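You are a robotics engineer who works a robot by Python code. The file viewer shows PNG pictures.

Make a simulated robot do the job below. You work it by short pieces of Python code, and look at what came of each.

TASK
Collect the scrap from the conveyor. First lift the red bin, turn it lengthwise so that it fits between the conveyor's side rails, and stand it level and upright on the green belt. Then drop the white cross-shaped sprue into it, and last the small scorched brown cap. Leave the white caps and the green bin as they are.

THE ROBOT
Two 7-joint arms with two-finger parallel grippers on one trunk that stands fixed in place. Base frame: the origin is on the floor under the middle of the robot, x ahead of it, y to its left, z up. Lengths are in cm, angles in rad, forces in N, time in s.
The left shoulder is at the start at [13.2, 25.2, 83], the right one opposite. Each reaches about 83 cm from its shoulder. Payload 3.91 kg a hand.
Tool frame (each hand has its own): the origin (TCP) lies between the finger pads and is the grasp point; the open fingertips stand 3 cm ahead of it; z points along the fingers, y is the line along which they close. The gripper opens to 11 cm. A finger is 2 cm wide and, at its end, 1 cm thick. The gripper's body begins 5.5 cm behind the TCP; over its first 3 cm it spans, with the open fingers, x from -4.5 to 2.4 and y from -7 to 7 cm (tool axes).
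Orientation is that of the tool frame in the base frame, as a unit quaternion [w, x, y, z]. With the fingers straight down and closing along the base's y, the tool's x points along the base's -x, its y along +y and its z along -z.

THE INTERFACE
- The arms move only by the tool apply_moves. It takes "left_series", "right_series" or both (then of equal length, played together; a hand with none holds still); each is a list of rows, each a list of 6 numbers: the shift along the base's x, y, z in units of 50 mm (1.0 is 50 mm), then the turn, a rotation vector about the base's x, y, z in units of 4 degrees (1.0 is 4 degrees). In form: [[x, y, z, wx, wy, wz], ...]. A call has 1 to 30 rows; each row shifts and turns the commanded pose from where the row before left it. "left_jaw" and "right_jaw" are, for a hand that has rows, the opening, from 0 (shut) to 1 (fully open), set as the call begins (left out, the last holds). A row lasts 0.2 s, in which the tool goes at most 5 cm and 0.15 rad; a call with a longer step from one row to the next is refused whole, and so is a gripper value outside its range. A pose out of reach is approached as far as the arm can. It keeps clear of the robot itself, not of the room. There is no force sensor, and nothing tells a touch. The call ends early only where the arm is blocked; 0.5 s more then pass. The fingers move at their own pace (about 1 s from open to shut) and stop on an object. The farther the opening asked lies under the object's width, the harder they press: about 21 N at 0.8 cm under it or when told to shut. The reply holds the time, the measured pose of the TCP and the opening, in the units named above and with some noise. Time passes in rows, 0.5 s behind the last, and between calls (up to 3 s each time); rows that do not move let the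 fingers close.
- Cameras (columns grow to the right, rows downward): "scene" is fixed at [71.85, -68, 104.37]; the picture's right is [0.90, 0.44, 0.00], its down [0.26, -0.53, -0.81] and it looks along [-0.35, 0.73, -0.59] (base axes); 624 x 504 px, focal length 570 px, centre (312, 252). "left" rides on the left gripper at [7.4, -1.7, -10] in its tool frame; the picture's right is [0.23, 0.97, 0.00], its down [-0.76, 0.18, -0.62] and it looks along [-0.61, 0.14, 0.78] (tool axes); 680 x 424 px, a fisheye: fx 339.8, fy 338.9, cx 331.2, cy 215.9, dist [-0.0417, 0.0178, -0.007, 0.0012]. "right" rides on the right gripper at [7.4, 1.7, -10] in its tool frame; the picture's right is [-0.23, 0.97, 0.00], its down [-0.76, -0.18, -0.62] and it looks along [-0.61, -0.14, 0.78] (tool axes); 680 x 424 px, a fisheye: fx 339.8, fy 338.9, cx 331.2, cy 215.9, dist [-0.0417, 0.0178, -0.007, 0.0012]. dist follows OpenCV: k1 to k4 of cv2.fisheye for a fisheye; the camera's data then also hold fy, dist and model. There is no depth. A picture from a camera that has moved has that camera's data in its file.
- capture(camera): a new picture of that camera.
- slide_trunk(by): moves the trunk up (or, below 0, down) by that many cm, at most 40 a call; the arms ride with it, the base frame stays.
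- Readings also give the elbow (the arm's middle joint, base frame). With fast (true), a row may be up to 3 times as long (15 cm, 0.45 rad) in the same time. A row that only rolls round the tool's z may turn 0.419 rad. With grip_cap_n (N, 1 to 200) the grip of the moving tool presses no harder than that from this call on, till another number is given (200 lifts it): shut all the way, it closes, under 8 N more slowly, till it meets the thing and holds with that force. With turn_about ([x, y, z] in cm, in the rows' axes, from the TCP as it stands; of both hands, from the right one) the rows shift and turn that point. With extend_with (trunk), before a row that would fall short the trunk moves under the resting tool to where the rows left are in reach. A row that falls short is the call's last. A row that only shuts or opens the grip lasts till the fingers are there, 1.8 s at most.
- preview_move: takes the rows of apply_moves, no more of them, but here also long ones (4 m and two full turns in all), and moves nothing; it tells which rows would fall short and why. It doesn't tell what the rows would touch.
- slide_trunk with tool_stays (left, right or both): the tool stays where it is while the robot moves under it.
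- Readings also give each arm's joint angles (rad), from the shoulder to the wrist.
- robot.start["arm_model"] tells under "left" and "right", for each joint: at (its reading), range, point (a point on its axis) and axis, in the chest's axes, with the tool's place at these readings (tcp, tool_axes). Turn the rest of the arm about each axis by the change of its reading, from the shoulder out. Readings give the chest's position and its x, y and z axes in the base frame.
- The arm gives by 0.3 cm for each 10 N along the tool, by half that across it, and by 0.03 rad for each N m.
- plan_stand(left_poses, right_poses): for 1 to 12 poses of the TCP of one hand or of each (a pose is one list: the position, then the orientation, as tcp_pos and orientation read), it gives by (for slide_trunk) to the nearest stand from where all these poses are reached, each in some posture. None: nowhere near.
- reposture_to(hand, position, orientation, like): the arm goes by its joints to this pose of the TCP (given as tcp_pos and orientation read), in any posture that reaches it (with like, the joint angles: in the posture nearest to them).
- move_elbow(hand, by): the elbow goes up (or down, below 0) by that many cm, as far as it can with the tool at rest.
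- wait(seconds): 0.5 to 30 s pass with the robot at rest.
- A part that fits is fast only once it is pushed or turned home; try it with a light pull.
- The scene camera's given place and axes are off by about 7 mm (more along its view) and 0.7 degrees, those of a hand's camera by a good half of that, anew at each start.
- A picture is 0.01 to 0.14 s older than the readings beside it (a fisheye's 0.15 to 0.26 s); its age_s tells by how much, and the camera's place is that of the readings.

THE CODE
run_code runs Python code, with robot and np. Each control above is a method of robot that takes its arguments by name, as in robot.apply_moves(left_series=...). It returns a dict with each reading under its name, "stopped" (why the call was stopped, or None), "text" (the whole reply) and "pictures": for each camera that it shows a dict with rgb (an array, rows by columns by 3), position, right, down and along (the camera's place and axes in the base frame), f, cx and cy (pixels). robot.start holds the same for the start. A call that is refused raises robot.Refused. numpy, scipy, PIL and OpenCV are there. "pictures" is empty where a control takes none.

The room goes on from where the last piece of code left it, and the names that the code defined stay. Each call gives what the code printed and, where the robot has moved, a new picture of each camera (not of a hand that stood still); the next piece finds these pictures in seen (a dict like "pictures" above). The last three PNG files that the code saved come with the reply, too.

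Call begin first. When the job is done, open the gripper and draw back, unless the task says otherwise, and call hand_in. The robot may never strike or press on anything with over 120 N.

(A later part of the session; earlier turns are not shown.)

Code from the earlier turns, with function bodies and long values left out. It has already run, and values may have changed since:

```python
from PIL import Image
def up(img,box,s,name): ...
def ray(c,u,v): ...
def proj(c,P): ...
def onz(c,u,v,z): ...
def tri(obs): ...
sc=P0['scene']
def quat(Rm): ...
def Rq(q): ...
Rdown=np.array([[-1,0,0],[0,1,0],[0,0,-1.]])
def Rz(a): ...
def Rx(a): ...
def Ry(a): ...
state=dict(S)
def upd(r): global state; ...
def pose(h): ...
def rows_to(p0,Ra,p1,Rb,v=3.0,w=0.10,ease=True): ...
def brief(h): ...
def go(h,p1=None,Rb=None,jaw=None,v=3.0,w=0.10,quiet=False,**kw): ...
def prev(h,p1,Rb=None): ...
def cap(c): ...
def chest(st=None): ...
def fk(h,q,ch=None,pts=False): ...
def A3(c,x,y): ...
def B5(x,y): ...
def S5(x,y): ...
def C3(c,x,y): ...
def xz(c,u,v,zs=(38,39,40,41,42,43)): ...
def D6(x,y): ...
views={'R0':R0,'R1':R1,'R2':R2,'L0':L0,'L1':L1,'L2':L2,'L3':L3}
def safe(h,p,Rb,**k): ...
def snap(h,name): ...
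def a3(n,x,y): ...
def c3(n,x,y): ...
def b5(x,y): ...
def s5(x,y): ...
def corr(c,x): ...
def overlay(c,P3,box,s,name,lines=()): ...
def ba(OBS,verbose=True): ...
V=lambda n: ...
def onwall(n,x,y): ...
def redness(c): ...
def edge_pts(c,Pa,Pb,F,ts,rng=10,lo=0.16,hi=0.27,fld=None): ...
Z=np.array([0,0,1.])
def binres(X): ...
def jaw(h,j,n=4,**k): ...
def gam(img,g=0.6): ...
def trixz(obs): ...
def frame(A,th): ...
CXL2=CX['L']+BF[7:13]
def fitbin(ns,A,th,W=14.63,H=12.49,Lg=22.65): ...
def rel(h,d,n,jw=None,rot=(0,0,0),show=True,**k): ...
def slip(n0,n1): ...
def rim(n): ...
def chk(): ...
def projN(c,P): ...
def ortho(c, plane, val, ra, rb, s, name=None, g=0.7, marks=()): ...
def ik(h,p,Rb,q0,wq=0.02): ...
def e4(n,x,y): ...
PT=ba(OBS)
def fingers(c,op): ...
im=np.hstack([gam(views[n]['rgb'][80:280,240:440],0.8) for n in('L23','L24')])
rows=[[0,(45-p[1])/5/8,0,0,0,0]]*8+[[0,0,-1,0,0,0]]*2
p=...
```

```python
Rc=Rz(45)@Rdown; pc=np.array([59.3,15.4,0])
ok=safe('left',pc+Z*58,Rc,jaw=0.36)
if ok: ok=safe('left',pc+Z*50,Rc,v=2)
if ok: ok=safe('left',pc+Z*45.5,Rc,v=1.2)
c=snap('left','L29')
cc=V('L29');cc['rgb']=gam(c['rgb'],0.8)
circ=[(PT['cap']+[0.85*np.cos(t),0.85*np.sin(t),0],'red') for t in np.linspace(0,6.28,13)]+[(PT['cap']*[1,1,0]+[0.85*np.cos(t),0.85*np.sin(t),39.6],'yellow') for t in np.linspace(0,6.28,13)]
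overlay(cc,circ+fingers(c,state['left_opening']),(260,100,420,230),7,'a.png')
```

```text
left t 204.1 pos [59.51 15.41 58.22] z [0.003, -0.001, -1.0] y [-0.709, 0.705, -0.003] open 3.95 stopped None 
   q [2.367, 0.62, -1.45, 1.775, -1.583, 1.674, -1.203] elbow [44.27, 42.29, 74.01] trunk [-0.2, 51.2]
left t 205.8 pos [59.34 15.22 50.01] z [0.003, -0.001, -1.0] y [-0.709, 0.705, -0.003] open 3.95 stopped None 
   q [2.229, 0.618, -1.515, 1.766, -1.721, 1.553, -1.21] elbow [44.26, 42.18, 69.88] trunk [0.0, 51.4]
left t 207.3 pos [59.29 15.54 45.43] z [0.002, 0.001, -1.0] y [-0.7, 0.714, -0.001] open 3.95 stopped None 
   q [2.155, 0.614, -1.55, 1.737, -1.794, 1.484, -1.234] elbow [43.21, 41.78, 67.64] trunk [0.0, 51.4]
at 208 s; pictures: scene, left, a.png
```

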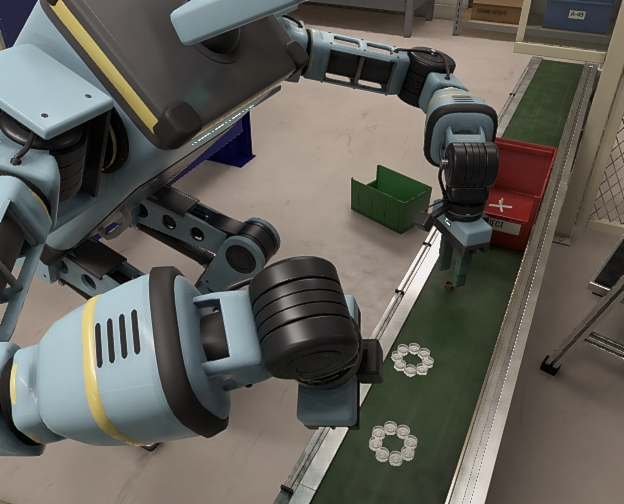

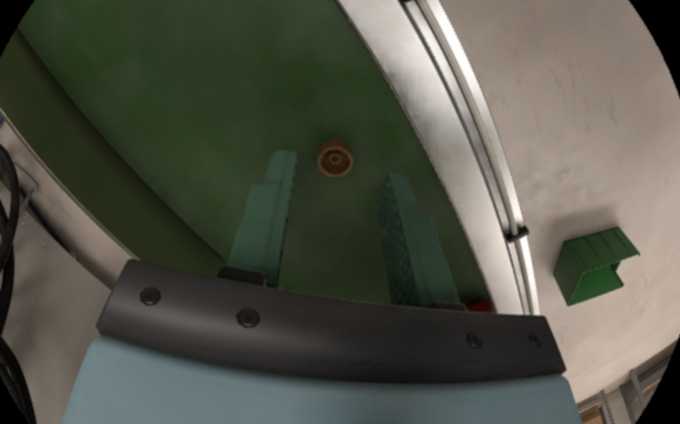

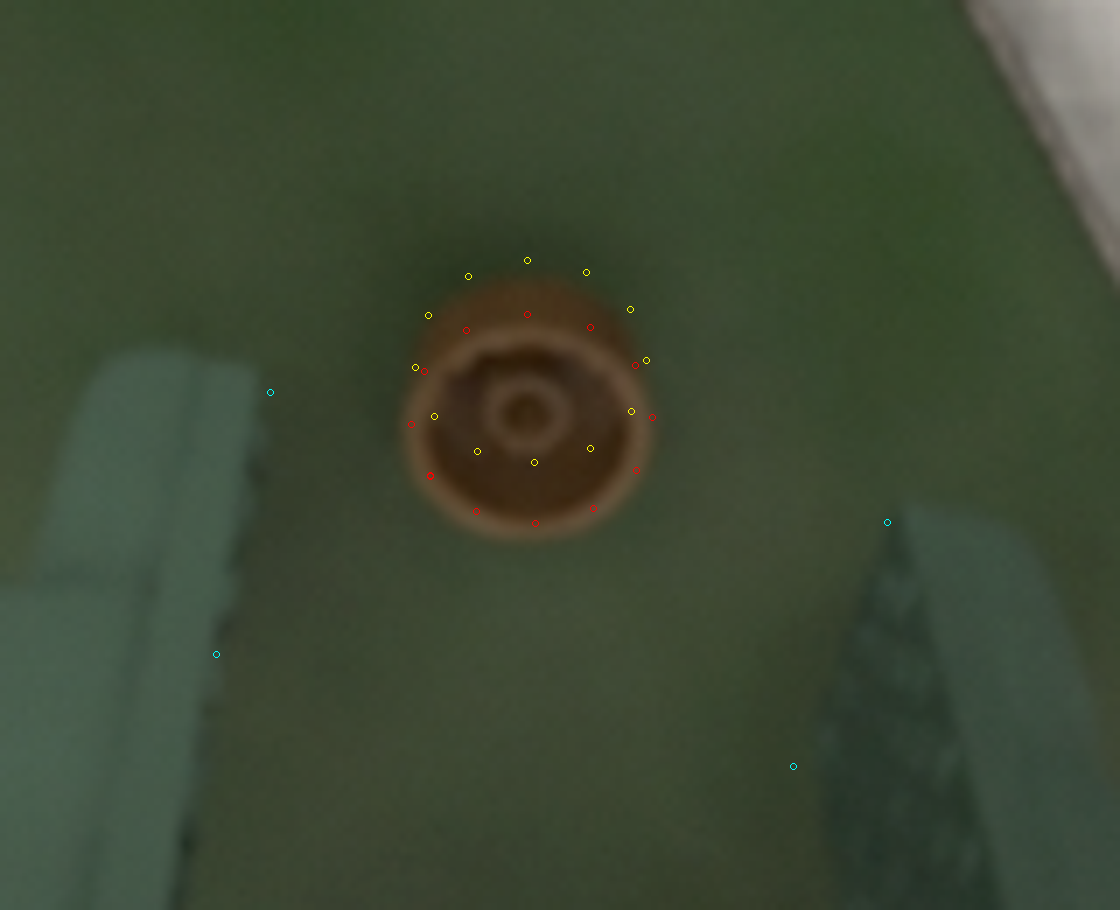

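```python
p,_=pose('left')
rel('left',(59.36-p[0],15.46-p[1],43.4-p[2]),5)
zc=pose('left')[0][2]
for i in range(3):
    rel('left',(0,0,-0.2),2); zc-=0.2; z=pose('left')[0][2]; print('   aim',round(zc,2),z)
    if z-zc>0.15: print('touch');break
snap('left','L30')
up(gam(views['L30']['rgb'],0.8),(260,100,420,230),7,'a.png')
```

```text
left t 208.9 pos [59.22 15.42 43.36] z [0.004, -0.0, -1.0] y [-0.702, 0.713, -0.003] open 3.95 stopped None 
   q [2.124, 0.604, -1.564, 1.71, -1.822, 1.454, -1.241] elbow [43.56, 41.42, 66.71] trunk [-0.8, 50.6]
left t 209.6 pos [59.3  15.45 43.09] z [0.004, -0.0, -1.0] y [-0.702, 0.713, -0.003] open 3.95 stopped None 
   q [2.119, 0.604, -1.567, 1.712, -1.827, 1.449, -1.241] elbow [43.48, 41.51, 66.63] trunk [-0.8, 50.6]
   aim 43.16 43.09
left t 210.2 pos [59.17 15.44 42.97] z [0.004, -0.0, -1.0] y [-0.702, 0.713, -0.003] open 3.96 stopped None 
   q [2.117, 0.604, -1.567, 1.714, -1.829, 1.447, -1.237] elbow [43.14, 41.39, 66.45] trunk [-0.8, 50.6]
   aim 42.96 42.97
left t 210.8 pos [59.19 15.44 42.96] z [0.0, 0.0, -1.0] y [-0.702, 0.713, 0.0] open 4.01 stopped None 
   q [2.117, 0.602, -1.567, 1.71, -1.827, 1.449, -1.241] elbow [43.14, 41.39, 66.45] trunk [-0.8, 50.6]
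   aim 42.76 42.96
touch
at 211 s; pictures: scene, left, a.png
```

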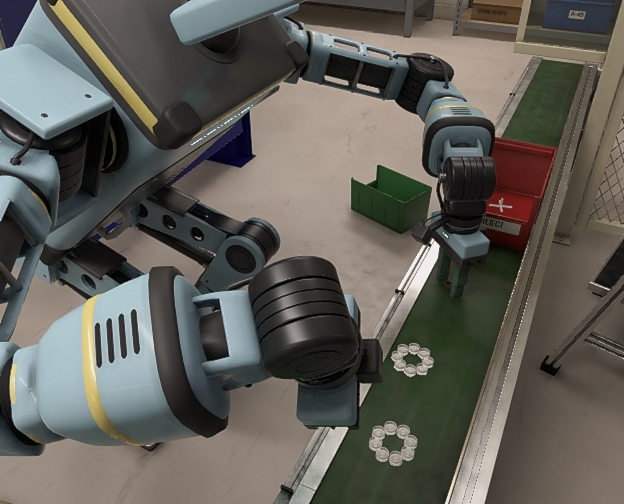

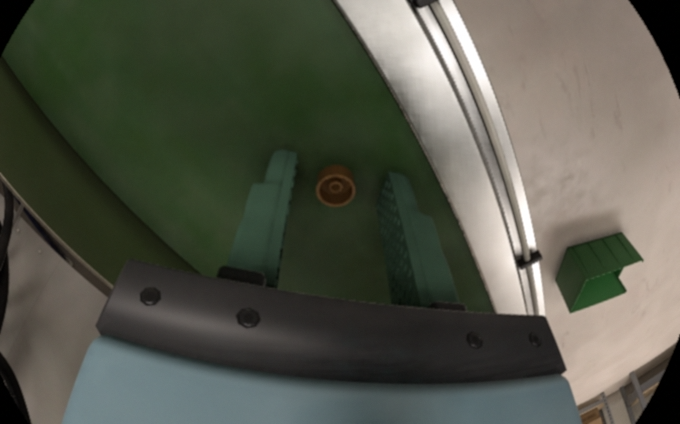

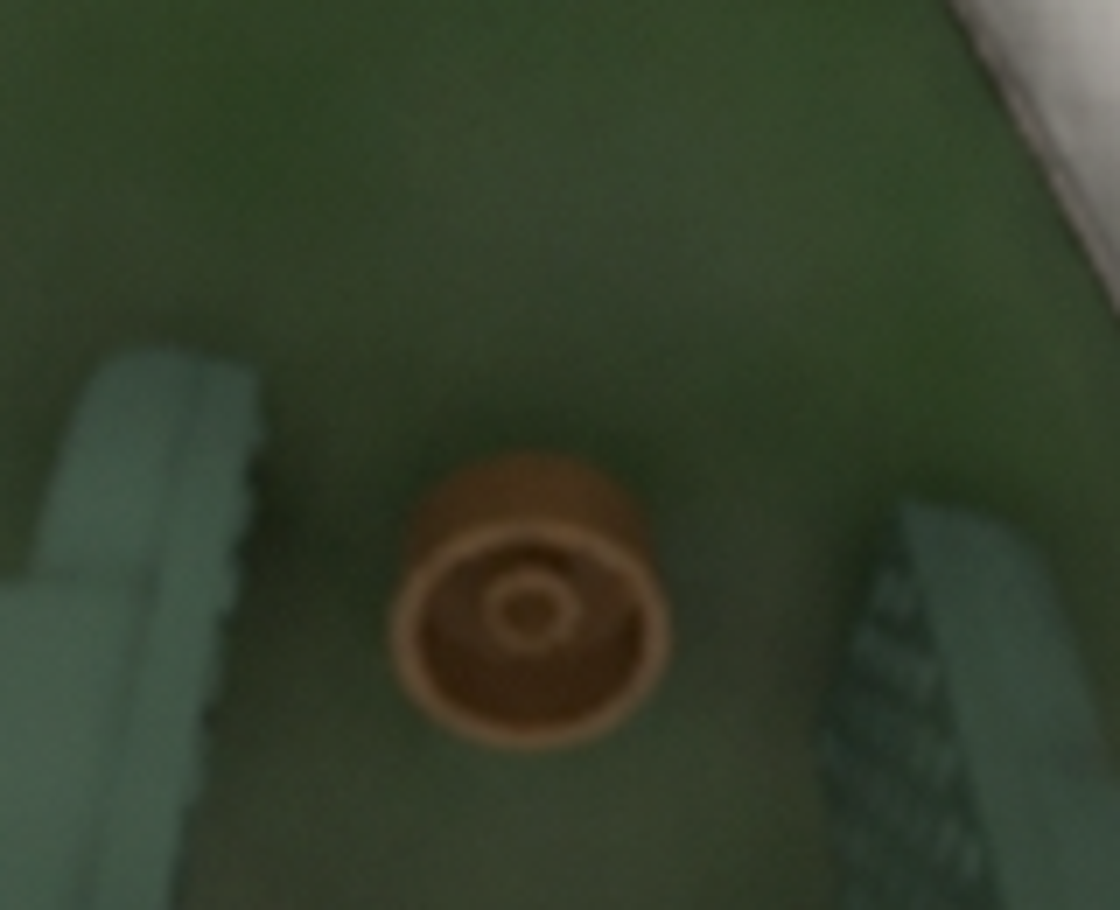

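```python
rel('left',(0.03,0.03,0.36),2)
jaw('left',0.22,n=3)
jaw('left',0.0,n=5,grip_cap_n=10)
snap('left','L31')
rel('left',(0,0,2.5),6,jw=0.0)
snap('left','L32')
im=np.hstack([gam(views[n]['rgb'][80:280,240:440],0.8) for n in('L31','L32')]);Image.fromarray(im).resize((1400,700),Image.BICUBIC).save('a.png')
```

```text
left t 212.0 pos [59.31 15.38 43.02] z [0.0, 0.0, -1.0] y [-0.703, 0.711, 0.0] open 3.99 stopped None 
   q [2.119, 0.602, -1.566, 1.705, -1.826, 1.45, -1.244] elbow [43.19, 41.5, 66.47] trunk [-0.8, 50.6]
left t 213.4 pos [59.31 15.38 43.03] z [0.0, 0.0, -1.0] y [-0.703, 0.711, 0.0] open 2.49 stopped None 
   q [2.119, 0.602, -1.566, 1.705, -1.826, 1.45, -1.244] elbow [43.19, 41.5, 66.47] trunk [-0.8, 50.6]
left t 215.6 pos [59.32 15.38 43.03] z [0.0, 0.0, -1.0] y [-0.703, 0.711, 0.0] open 1.55 stopped None 
   q [2.119, 0.602, -1.566, 1.705, -1.826, 1.45, -1.244] elbow [43.19, 41.5, 66.47] trunk [-0.8, 50.6]
left t 217.6 pos [59.23 15.5  45.62] z [0.0, 0.0, -1.0] y [-0.703, 0.711, 0.0] open 1.55 stopped None 
   q [2.152, 0.611, -1.541, 1.731, -1.792, 1.492, -1.236] elbow [43.58, 41.62, 67.63] trunk [-0.8, 50.6]
at 218 s; pictures: scene, left, a.png
```

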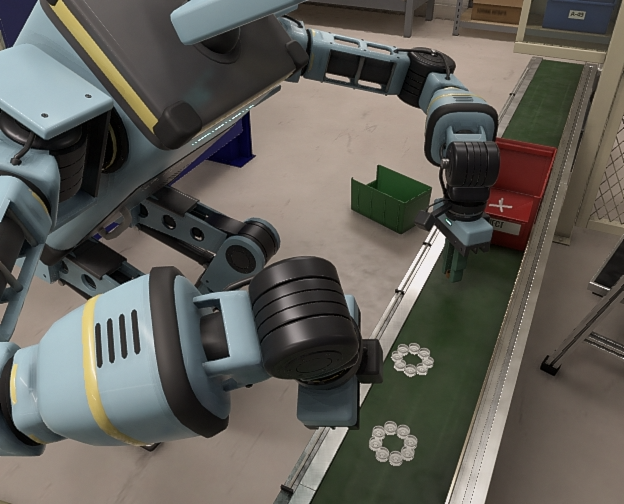

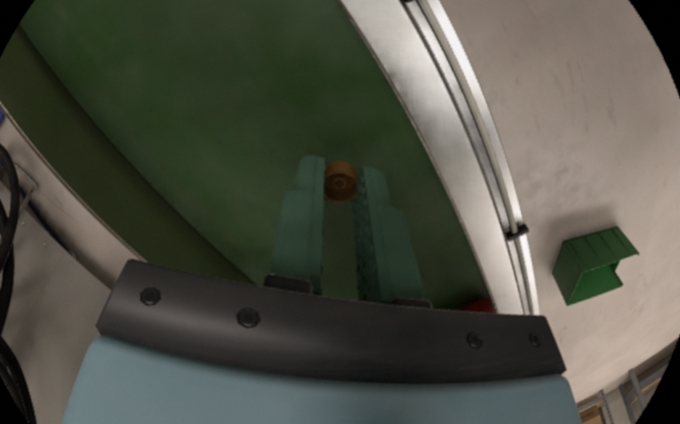

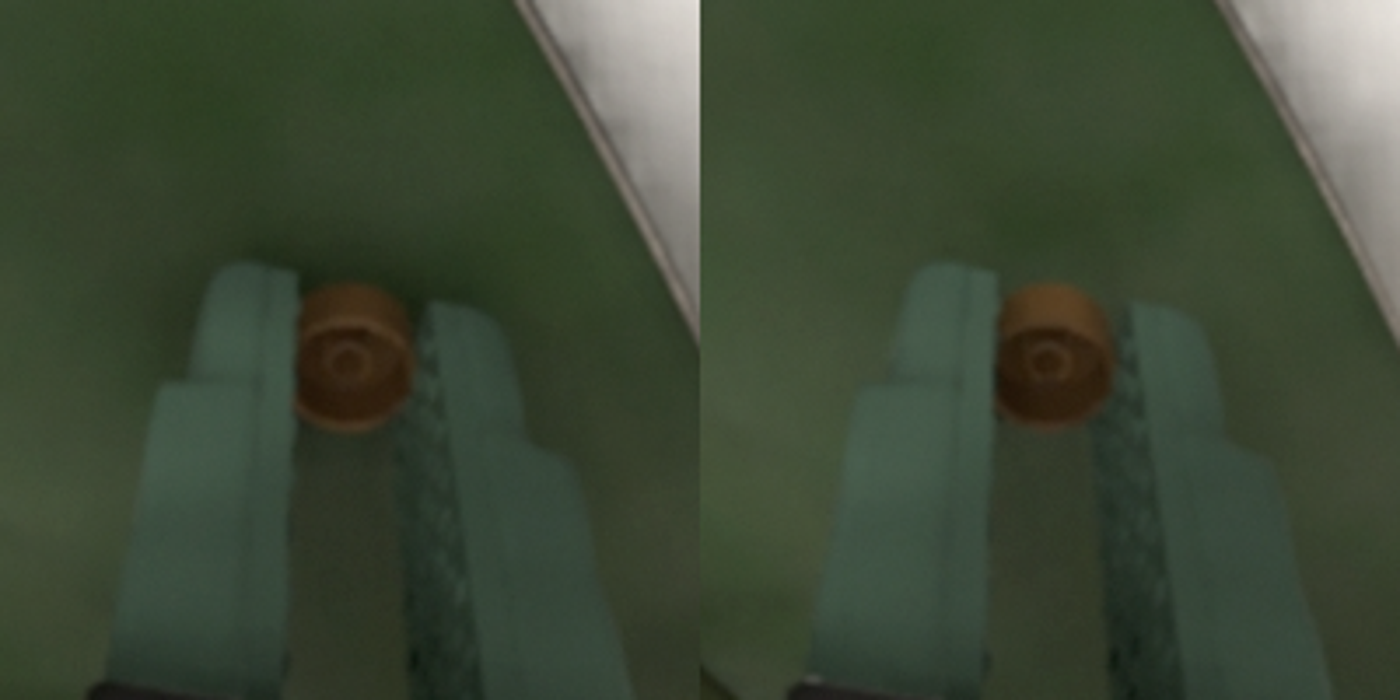

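```python
rel('left',(3.1,0,12.4),15,jw=0.0)
if state['left_opening']>1.2:
    p,_=pose('left');rel('left',(62.4-p[0],42-p[1],0),20,jw=0.0)
if state['left_opening']>1.2:
    p,_=pose('left');rel('left',(62.4-p[0],42-p[1],48.4-p[2]),10,jw=0.0)
snap('left','L33');
```

```text
left t 221.6 pos [62.51 15.38 57.98] z [0.0, 0.0, -1.0] y [-0.703, 0.711, 0.0] open 1.55 stopped None 
   q [2.363, 0.572, -1.44, 1.641, -1.597, 1.682, -1.297] elbow [44.95, 40.41, 73.76] trunk [-0.8, 50.6]
left t 226.0 pos [62.11 42.04 58.  ] z [0.0, 0.0, -1.0] y [-0.702, 0.713, 0.0] open 1.55 stopped None 
   q [2.3, 1.084, -1.368, 1.562, -1.62, 1.682, -1.892] elbow [33.37, 52.93, 73.72] trunk [-0.8, 50.6]
left t 228.3 pos [62.58 42.21 48.51] z [-0.003, 0.001, -1.0] y [-0.702, 0.713, 0.003] open 1.55 stopped None 
   q [2.128, 1.059, -1.407, 1.513, -1.7, 1.489, -1.915] elbow [33.94, 52.62, 70.42] trunk [-0.6, 50.8]
at 229 s; pictures: scene, left
```

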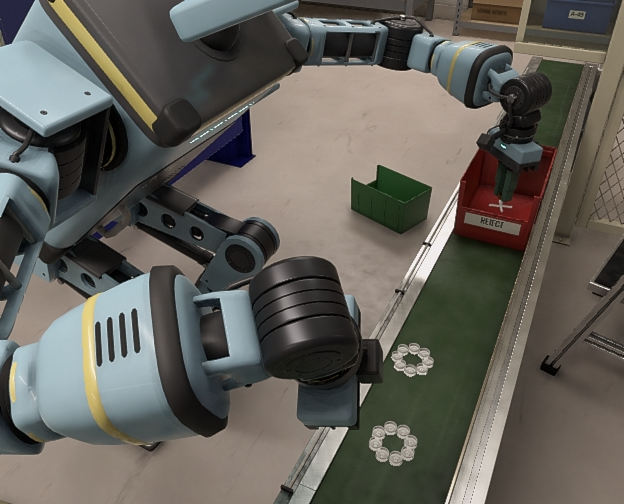

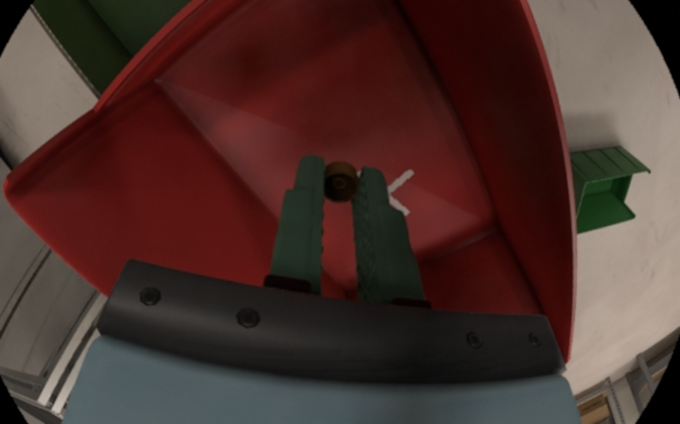

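```python
jaw('left',0.4,n=4)
snap('left','L34')
rel('left',(0,0,13),9)
jaw('left',1.0,n=4,grip_cap_n=200)
snap('left','L35')
Image.fromarray(np.hstack([gam(views['L34']['rgb'],.8),gam(views['L35']['rgb'],.8)])).save('a.png')
```

```text
left t 230.2 pos [62.59 42.2  48.56] z [0.0, 0.0, -1.0] y [-0.703, 0.711, 0.0] open 4.35 stopped None 
   q [2.129, 1.059, -1.407, 1.513, -1.7, 1.489, -1.913] elbow [33.94, 52.62, 70.42] trunk [-1.4, 50.0]
left t 232.9 pos [62.51 42.   61.59] z [-0.001, -0.003, -1.0] y [-0.702, 0.713, -0.001] open 4.35 stopped None 
   q [2.325, 1.058, -1.292, 1.529, -1.62, 1.778, -1.901] elbow [34.45, 52.75, 74.49] trunk [-0.6, 50.8]
left t 234.9 pos [62.52 42.   61.54] z [-0.001, -0.003, -1.0] y [-0.702, 0.713, -0.001] open 10.96 stopped None 
   q [2.323, 1.056, -1.292, 1.529, -1.62, 1.778, -1.901] elbow [34.45, 52.75, 74.49] trunk [-1.4, 50.0]
at 235 s; pictures: scene, left, a.png
```

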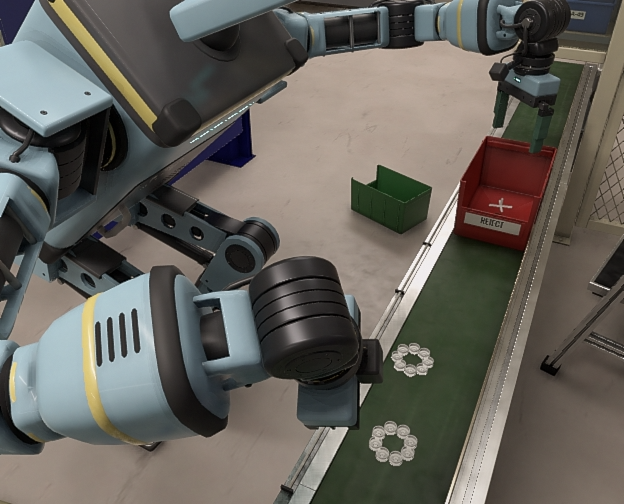

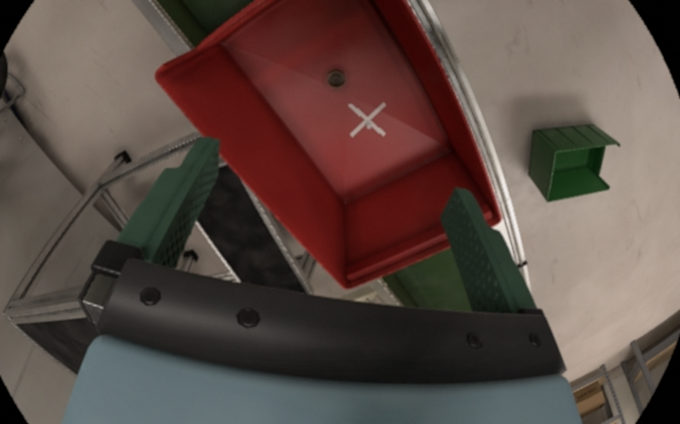

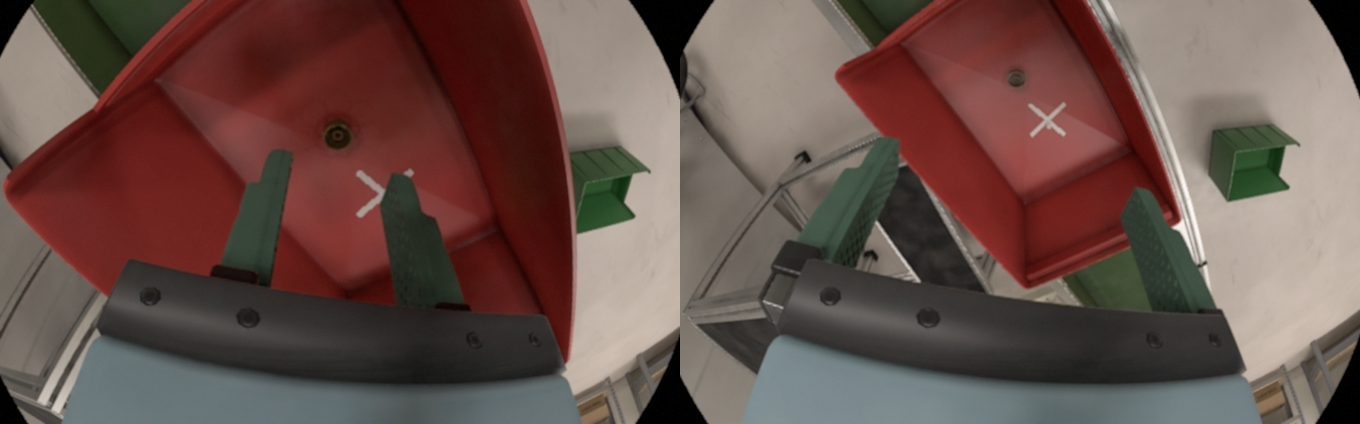

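```python
print('cap',tri([(V('L34'),338,135.5),(V('L35'),336,78.5)]))
safe('left',(52,40,68),Rz(35)@Rdown)
snap('left','L36')
safe('left',(44,38,70),Rz(20)@Rdown)
safe('right',(45,-28,68),Rdown,jaw=1.0)
upd(robot.wait(seconds=2))
views['sc5']=cap('scene')
im=np.hstack([sc['rgb'][120:480,330:580],views['sc5']['rgb'][120:480,330:580]]);Image.fromarray(im).resize((1250,900),Image.BICUBIC).save('a.png')
# level box on the belt drawn over the last hand view
cs=[np.array([x,y,52.35]) for x,y in[(55.0,33.2),(55.0,55.8),(69.85,55.8),(69.85,33.2)]]
cc=corr(views['L36'],CXL2);cc['rgb']=gam(cc['rgb'],.8)
overlay(cc,[],(60,0,520,300),3,'b.png',[(cs[i],cs[(i+1)%4],'yellow') for i in range(4)])
```

```text
cap (array([62.24, 42.03, 41.29]), array([0.02, 0.02]))
left t 237.1 pos [52.13 40.04 67.84] z [0.001, 0.004, -1.0] y [-0.578, 0.816, 0.003] open 10.96 stopped None 
   q [2.381, 1.265, -1.175, 1.939, -1.442, 1.923, -1.831] elbow [28.02, 56.11, 75.56] trunk [-0.6, 50.8]
left t 238.7 pos [43.86 38.01 70.07] z [0.0, 0.0, -1.0] y [-0.339, 0.941, 0.0] open 10.96 stopped None 
   q [2.402, 1.4, -1.072, 2.204, -1.26, 1.967, -1.929] elbow [23.77, 57.35, 76.53] trunk [-0.6, 50.8]
right t 240.7 pos [ 45.06 -27.94  67.98] z [0.0, 0.008, -1.0] y [0.0, 1.0, 0.008] open 10.98 stopped None 
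   q [2.34, 1.103, -1.047, 2.281, -1.272, 1.934, -1.915] elbow [32.73, -53.68, 75.23] trunk [-0.6, 50.8]
at 243 s; pictures: scene, right, left, a.png, b.png
```

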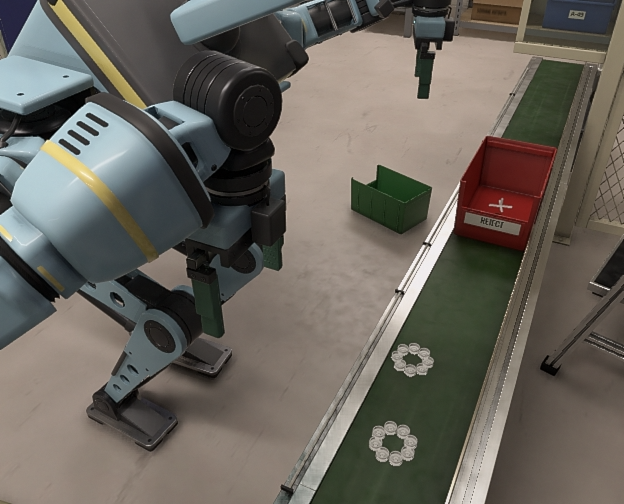

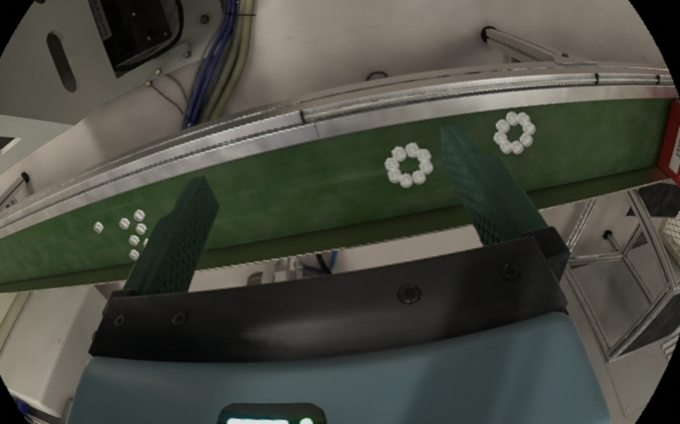

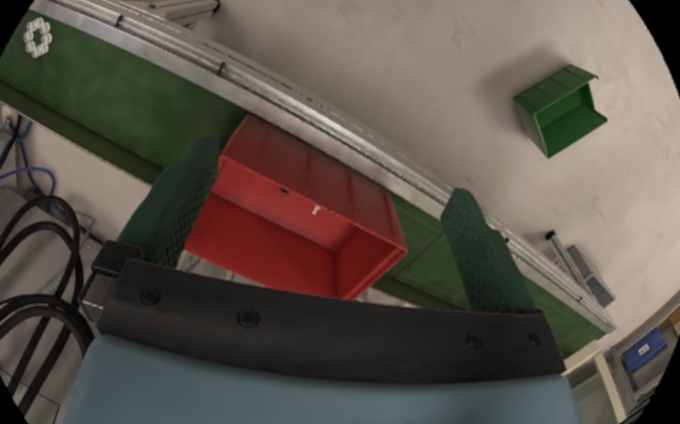

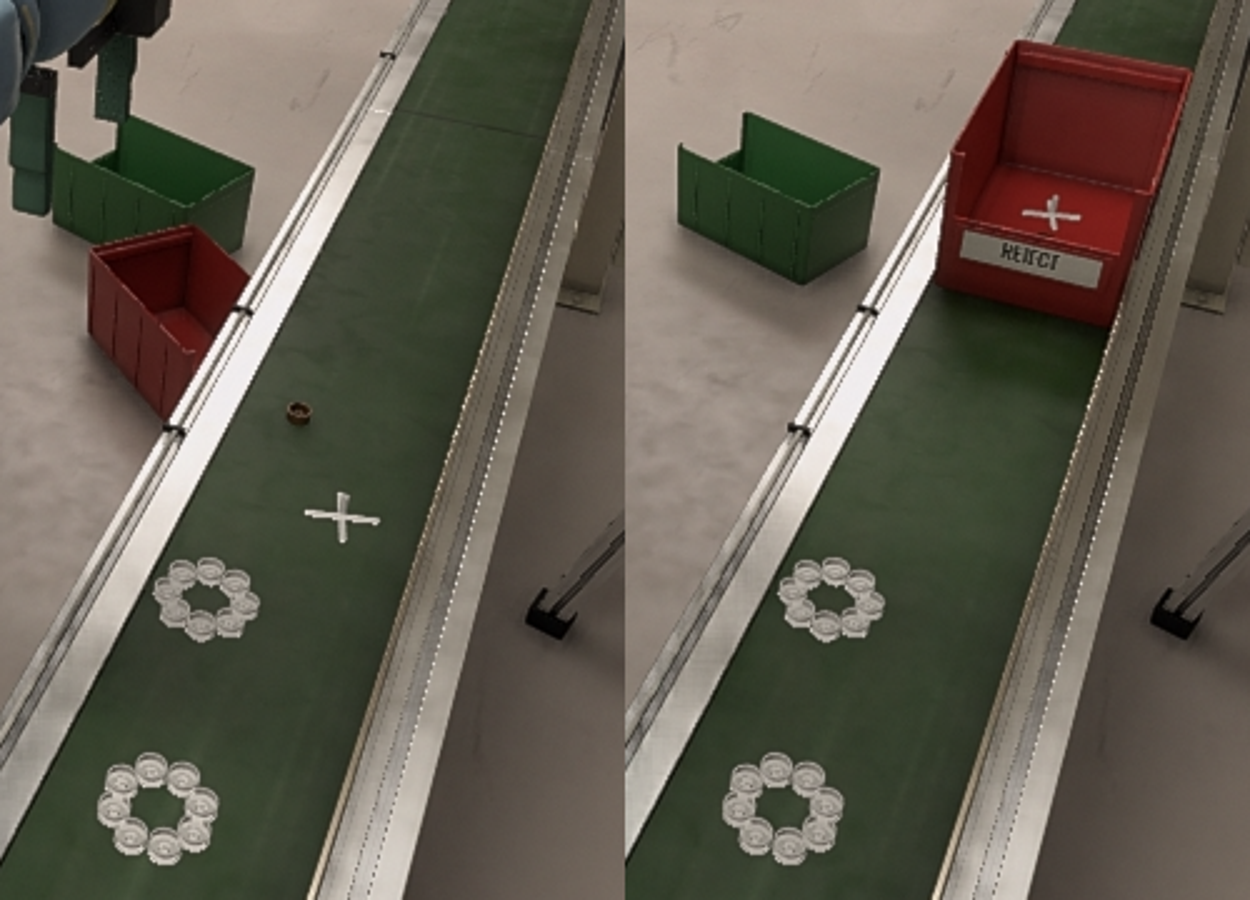

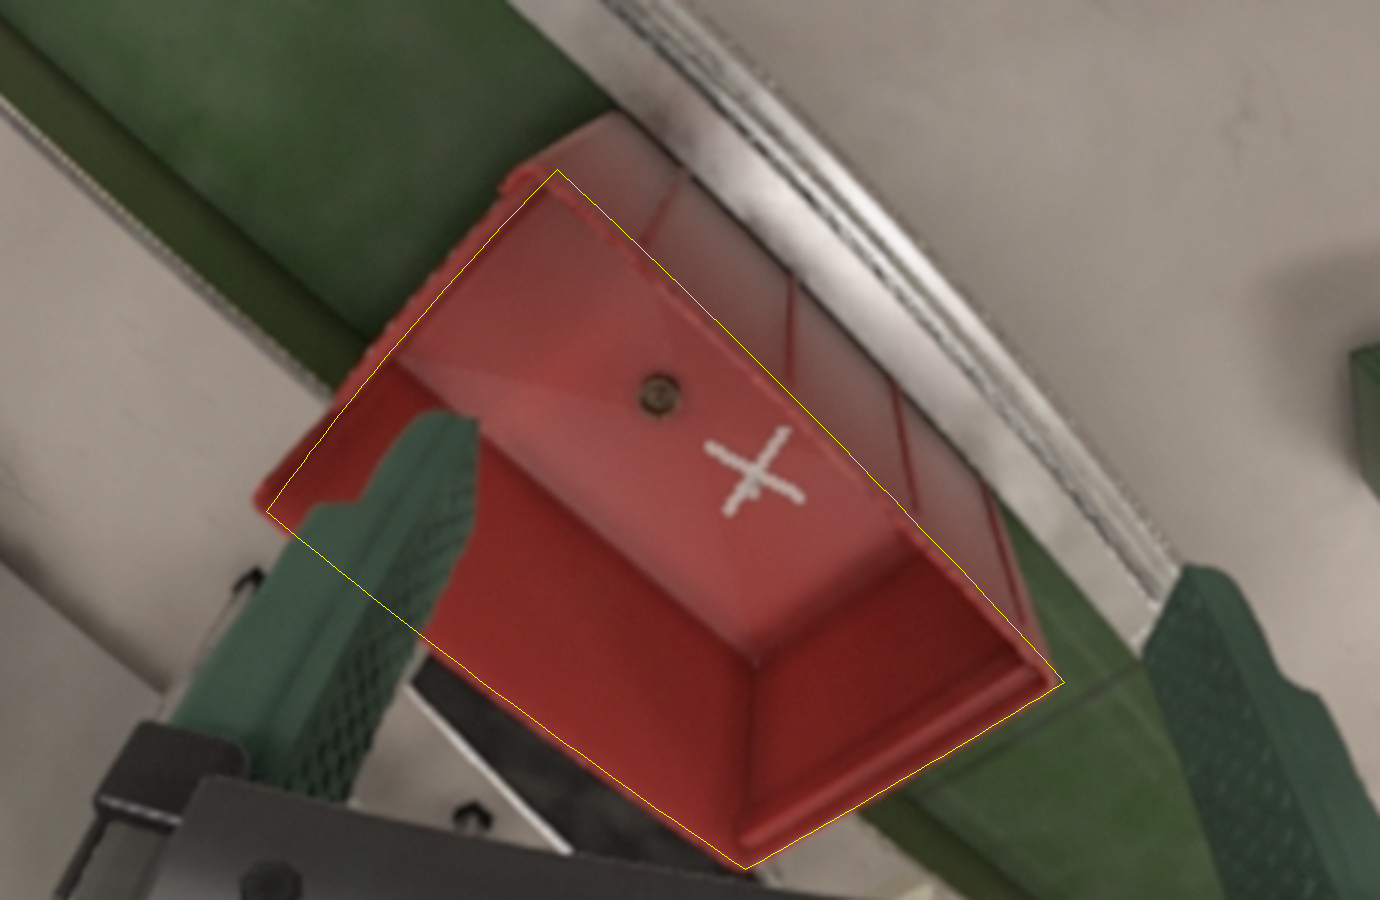

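Request:
hand_in()

```text
Handed in.
```

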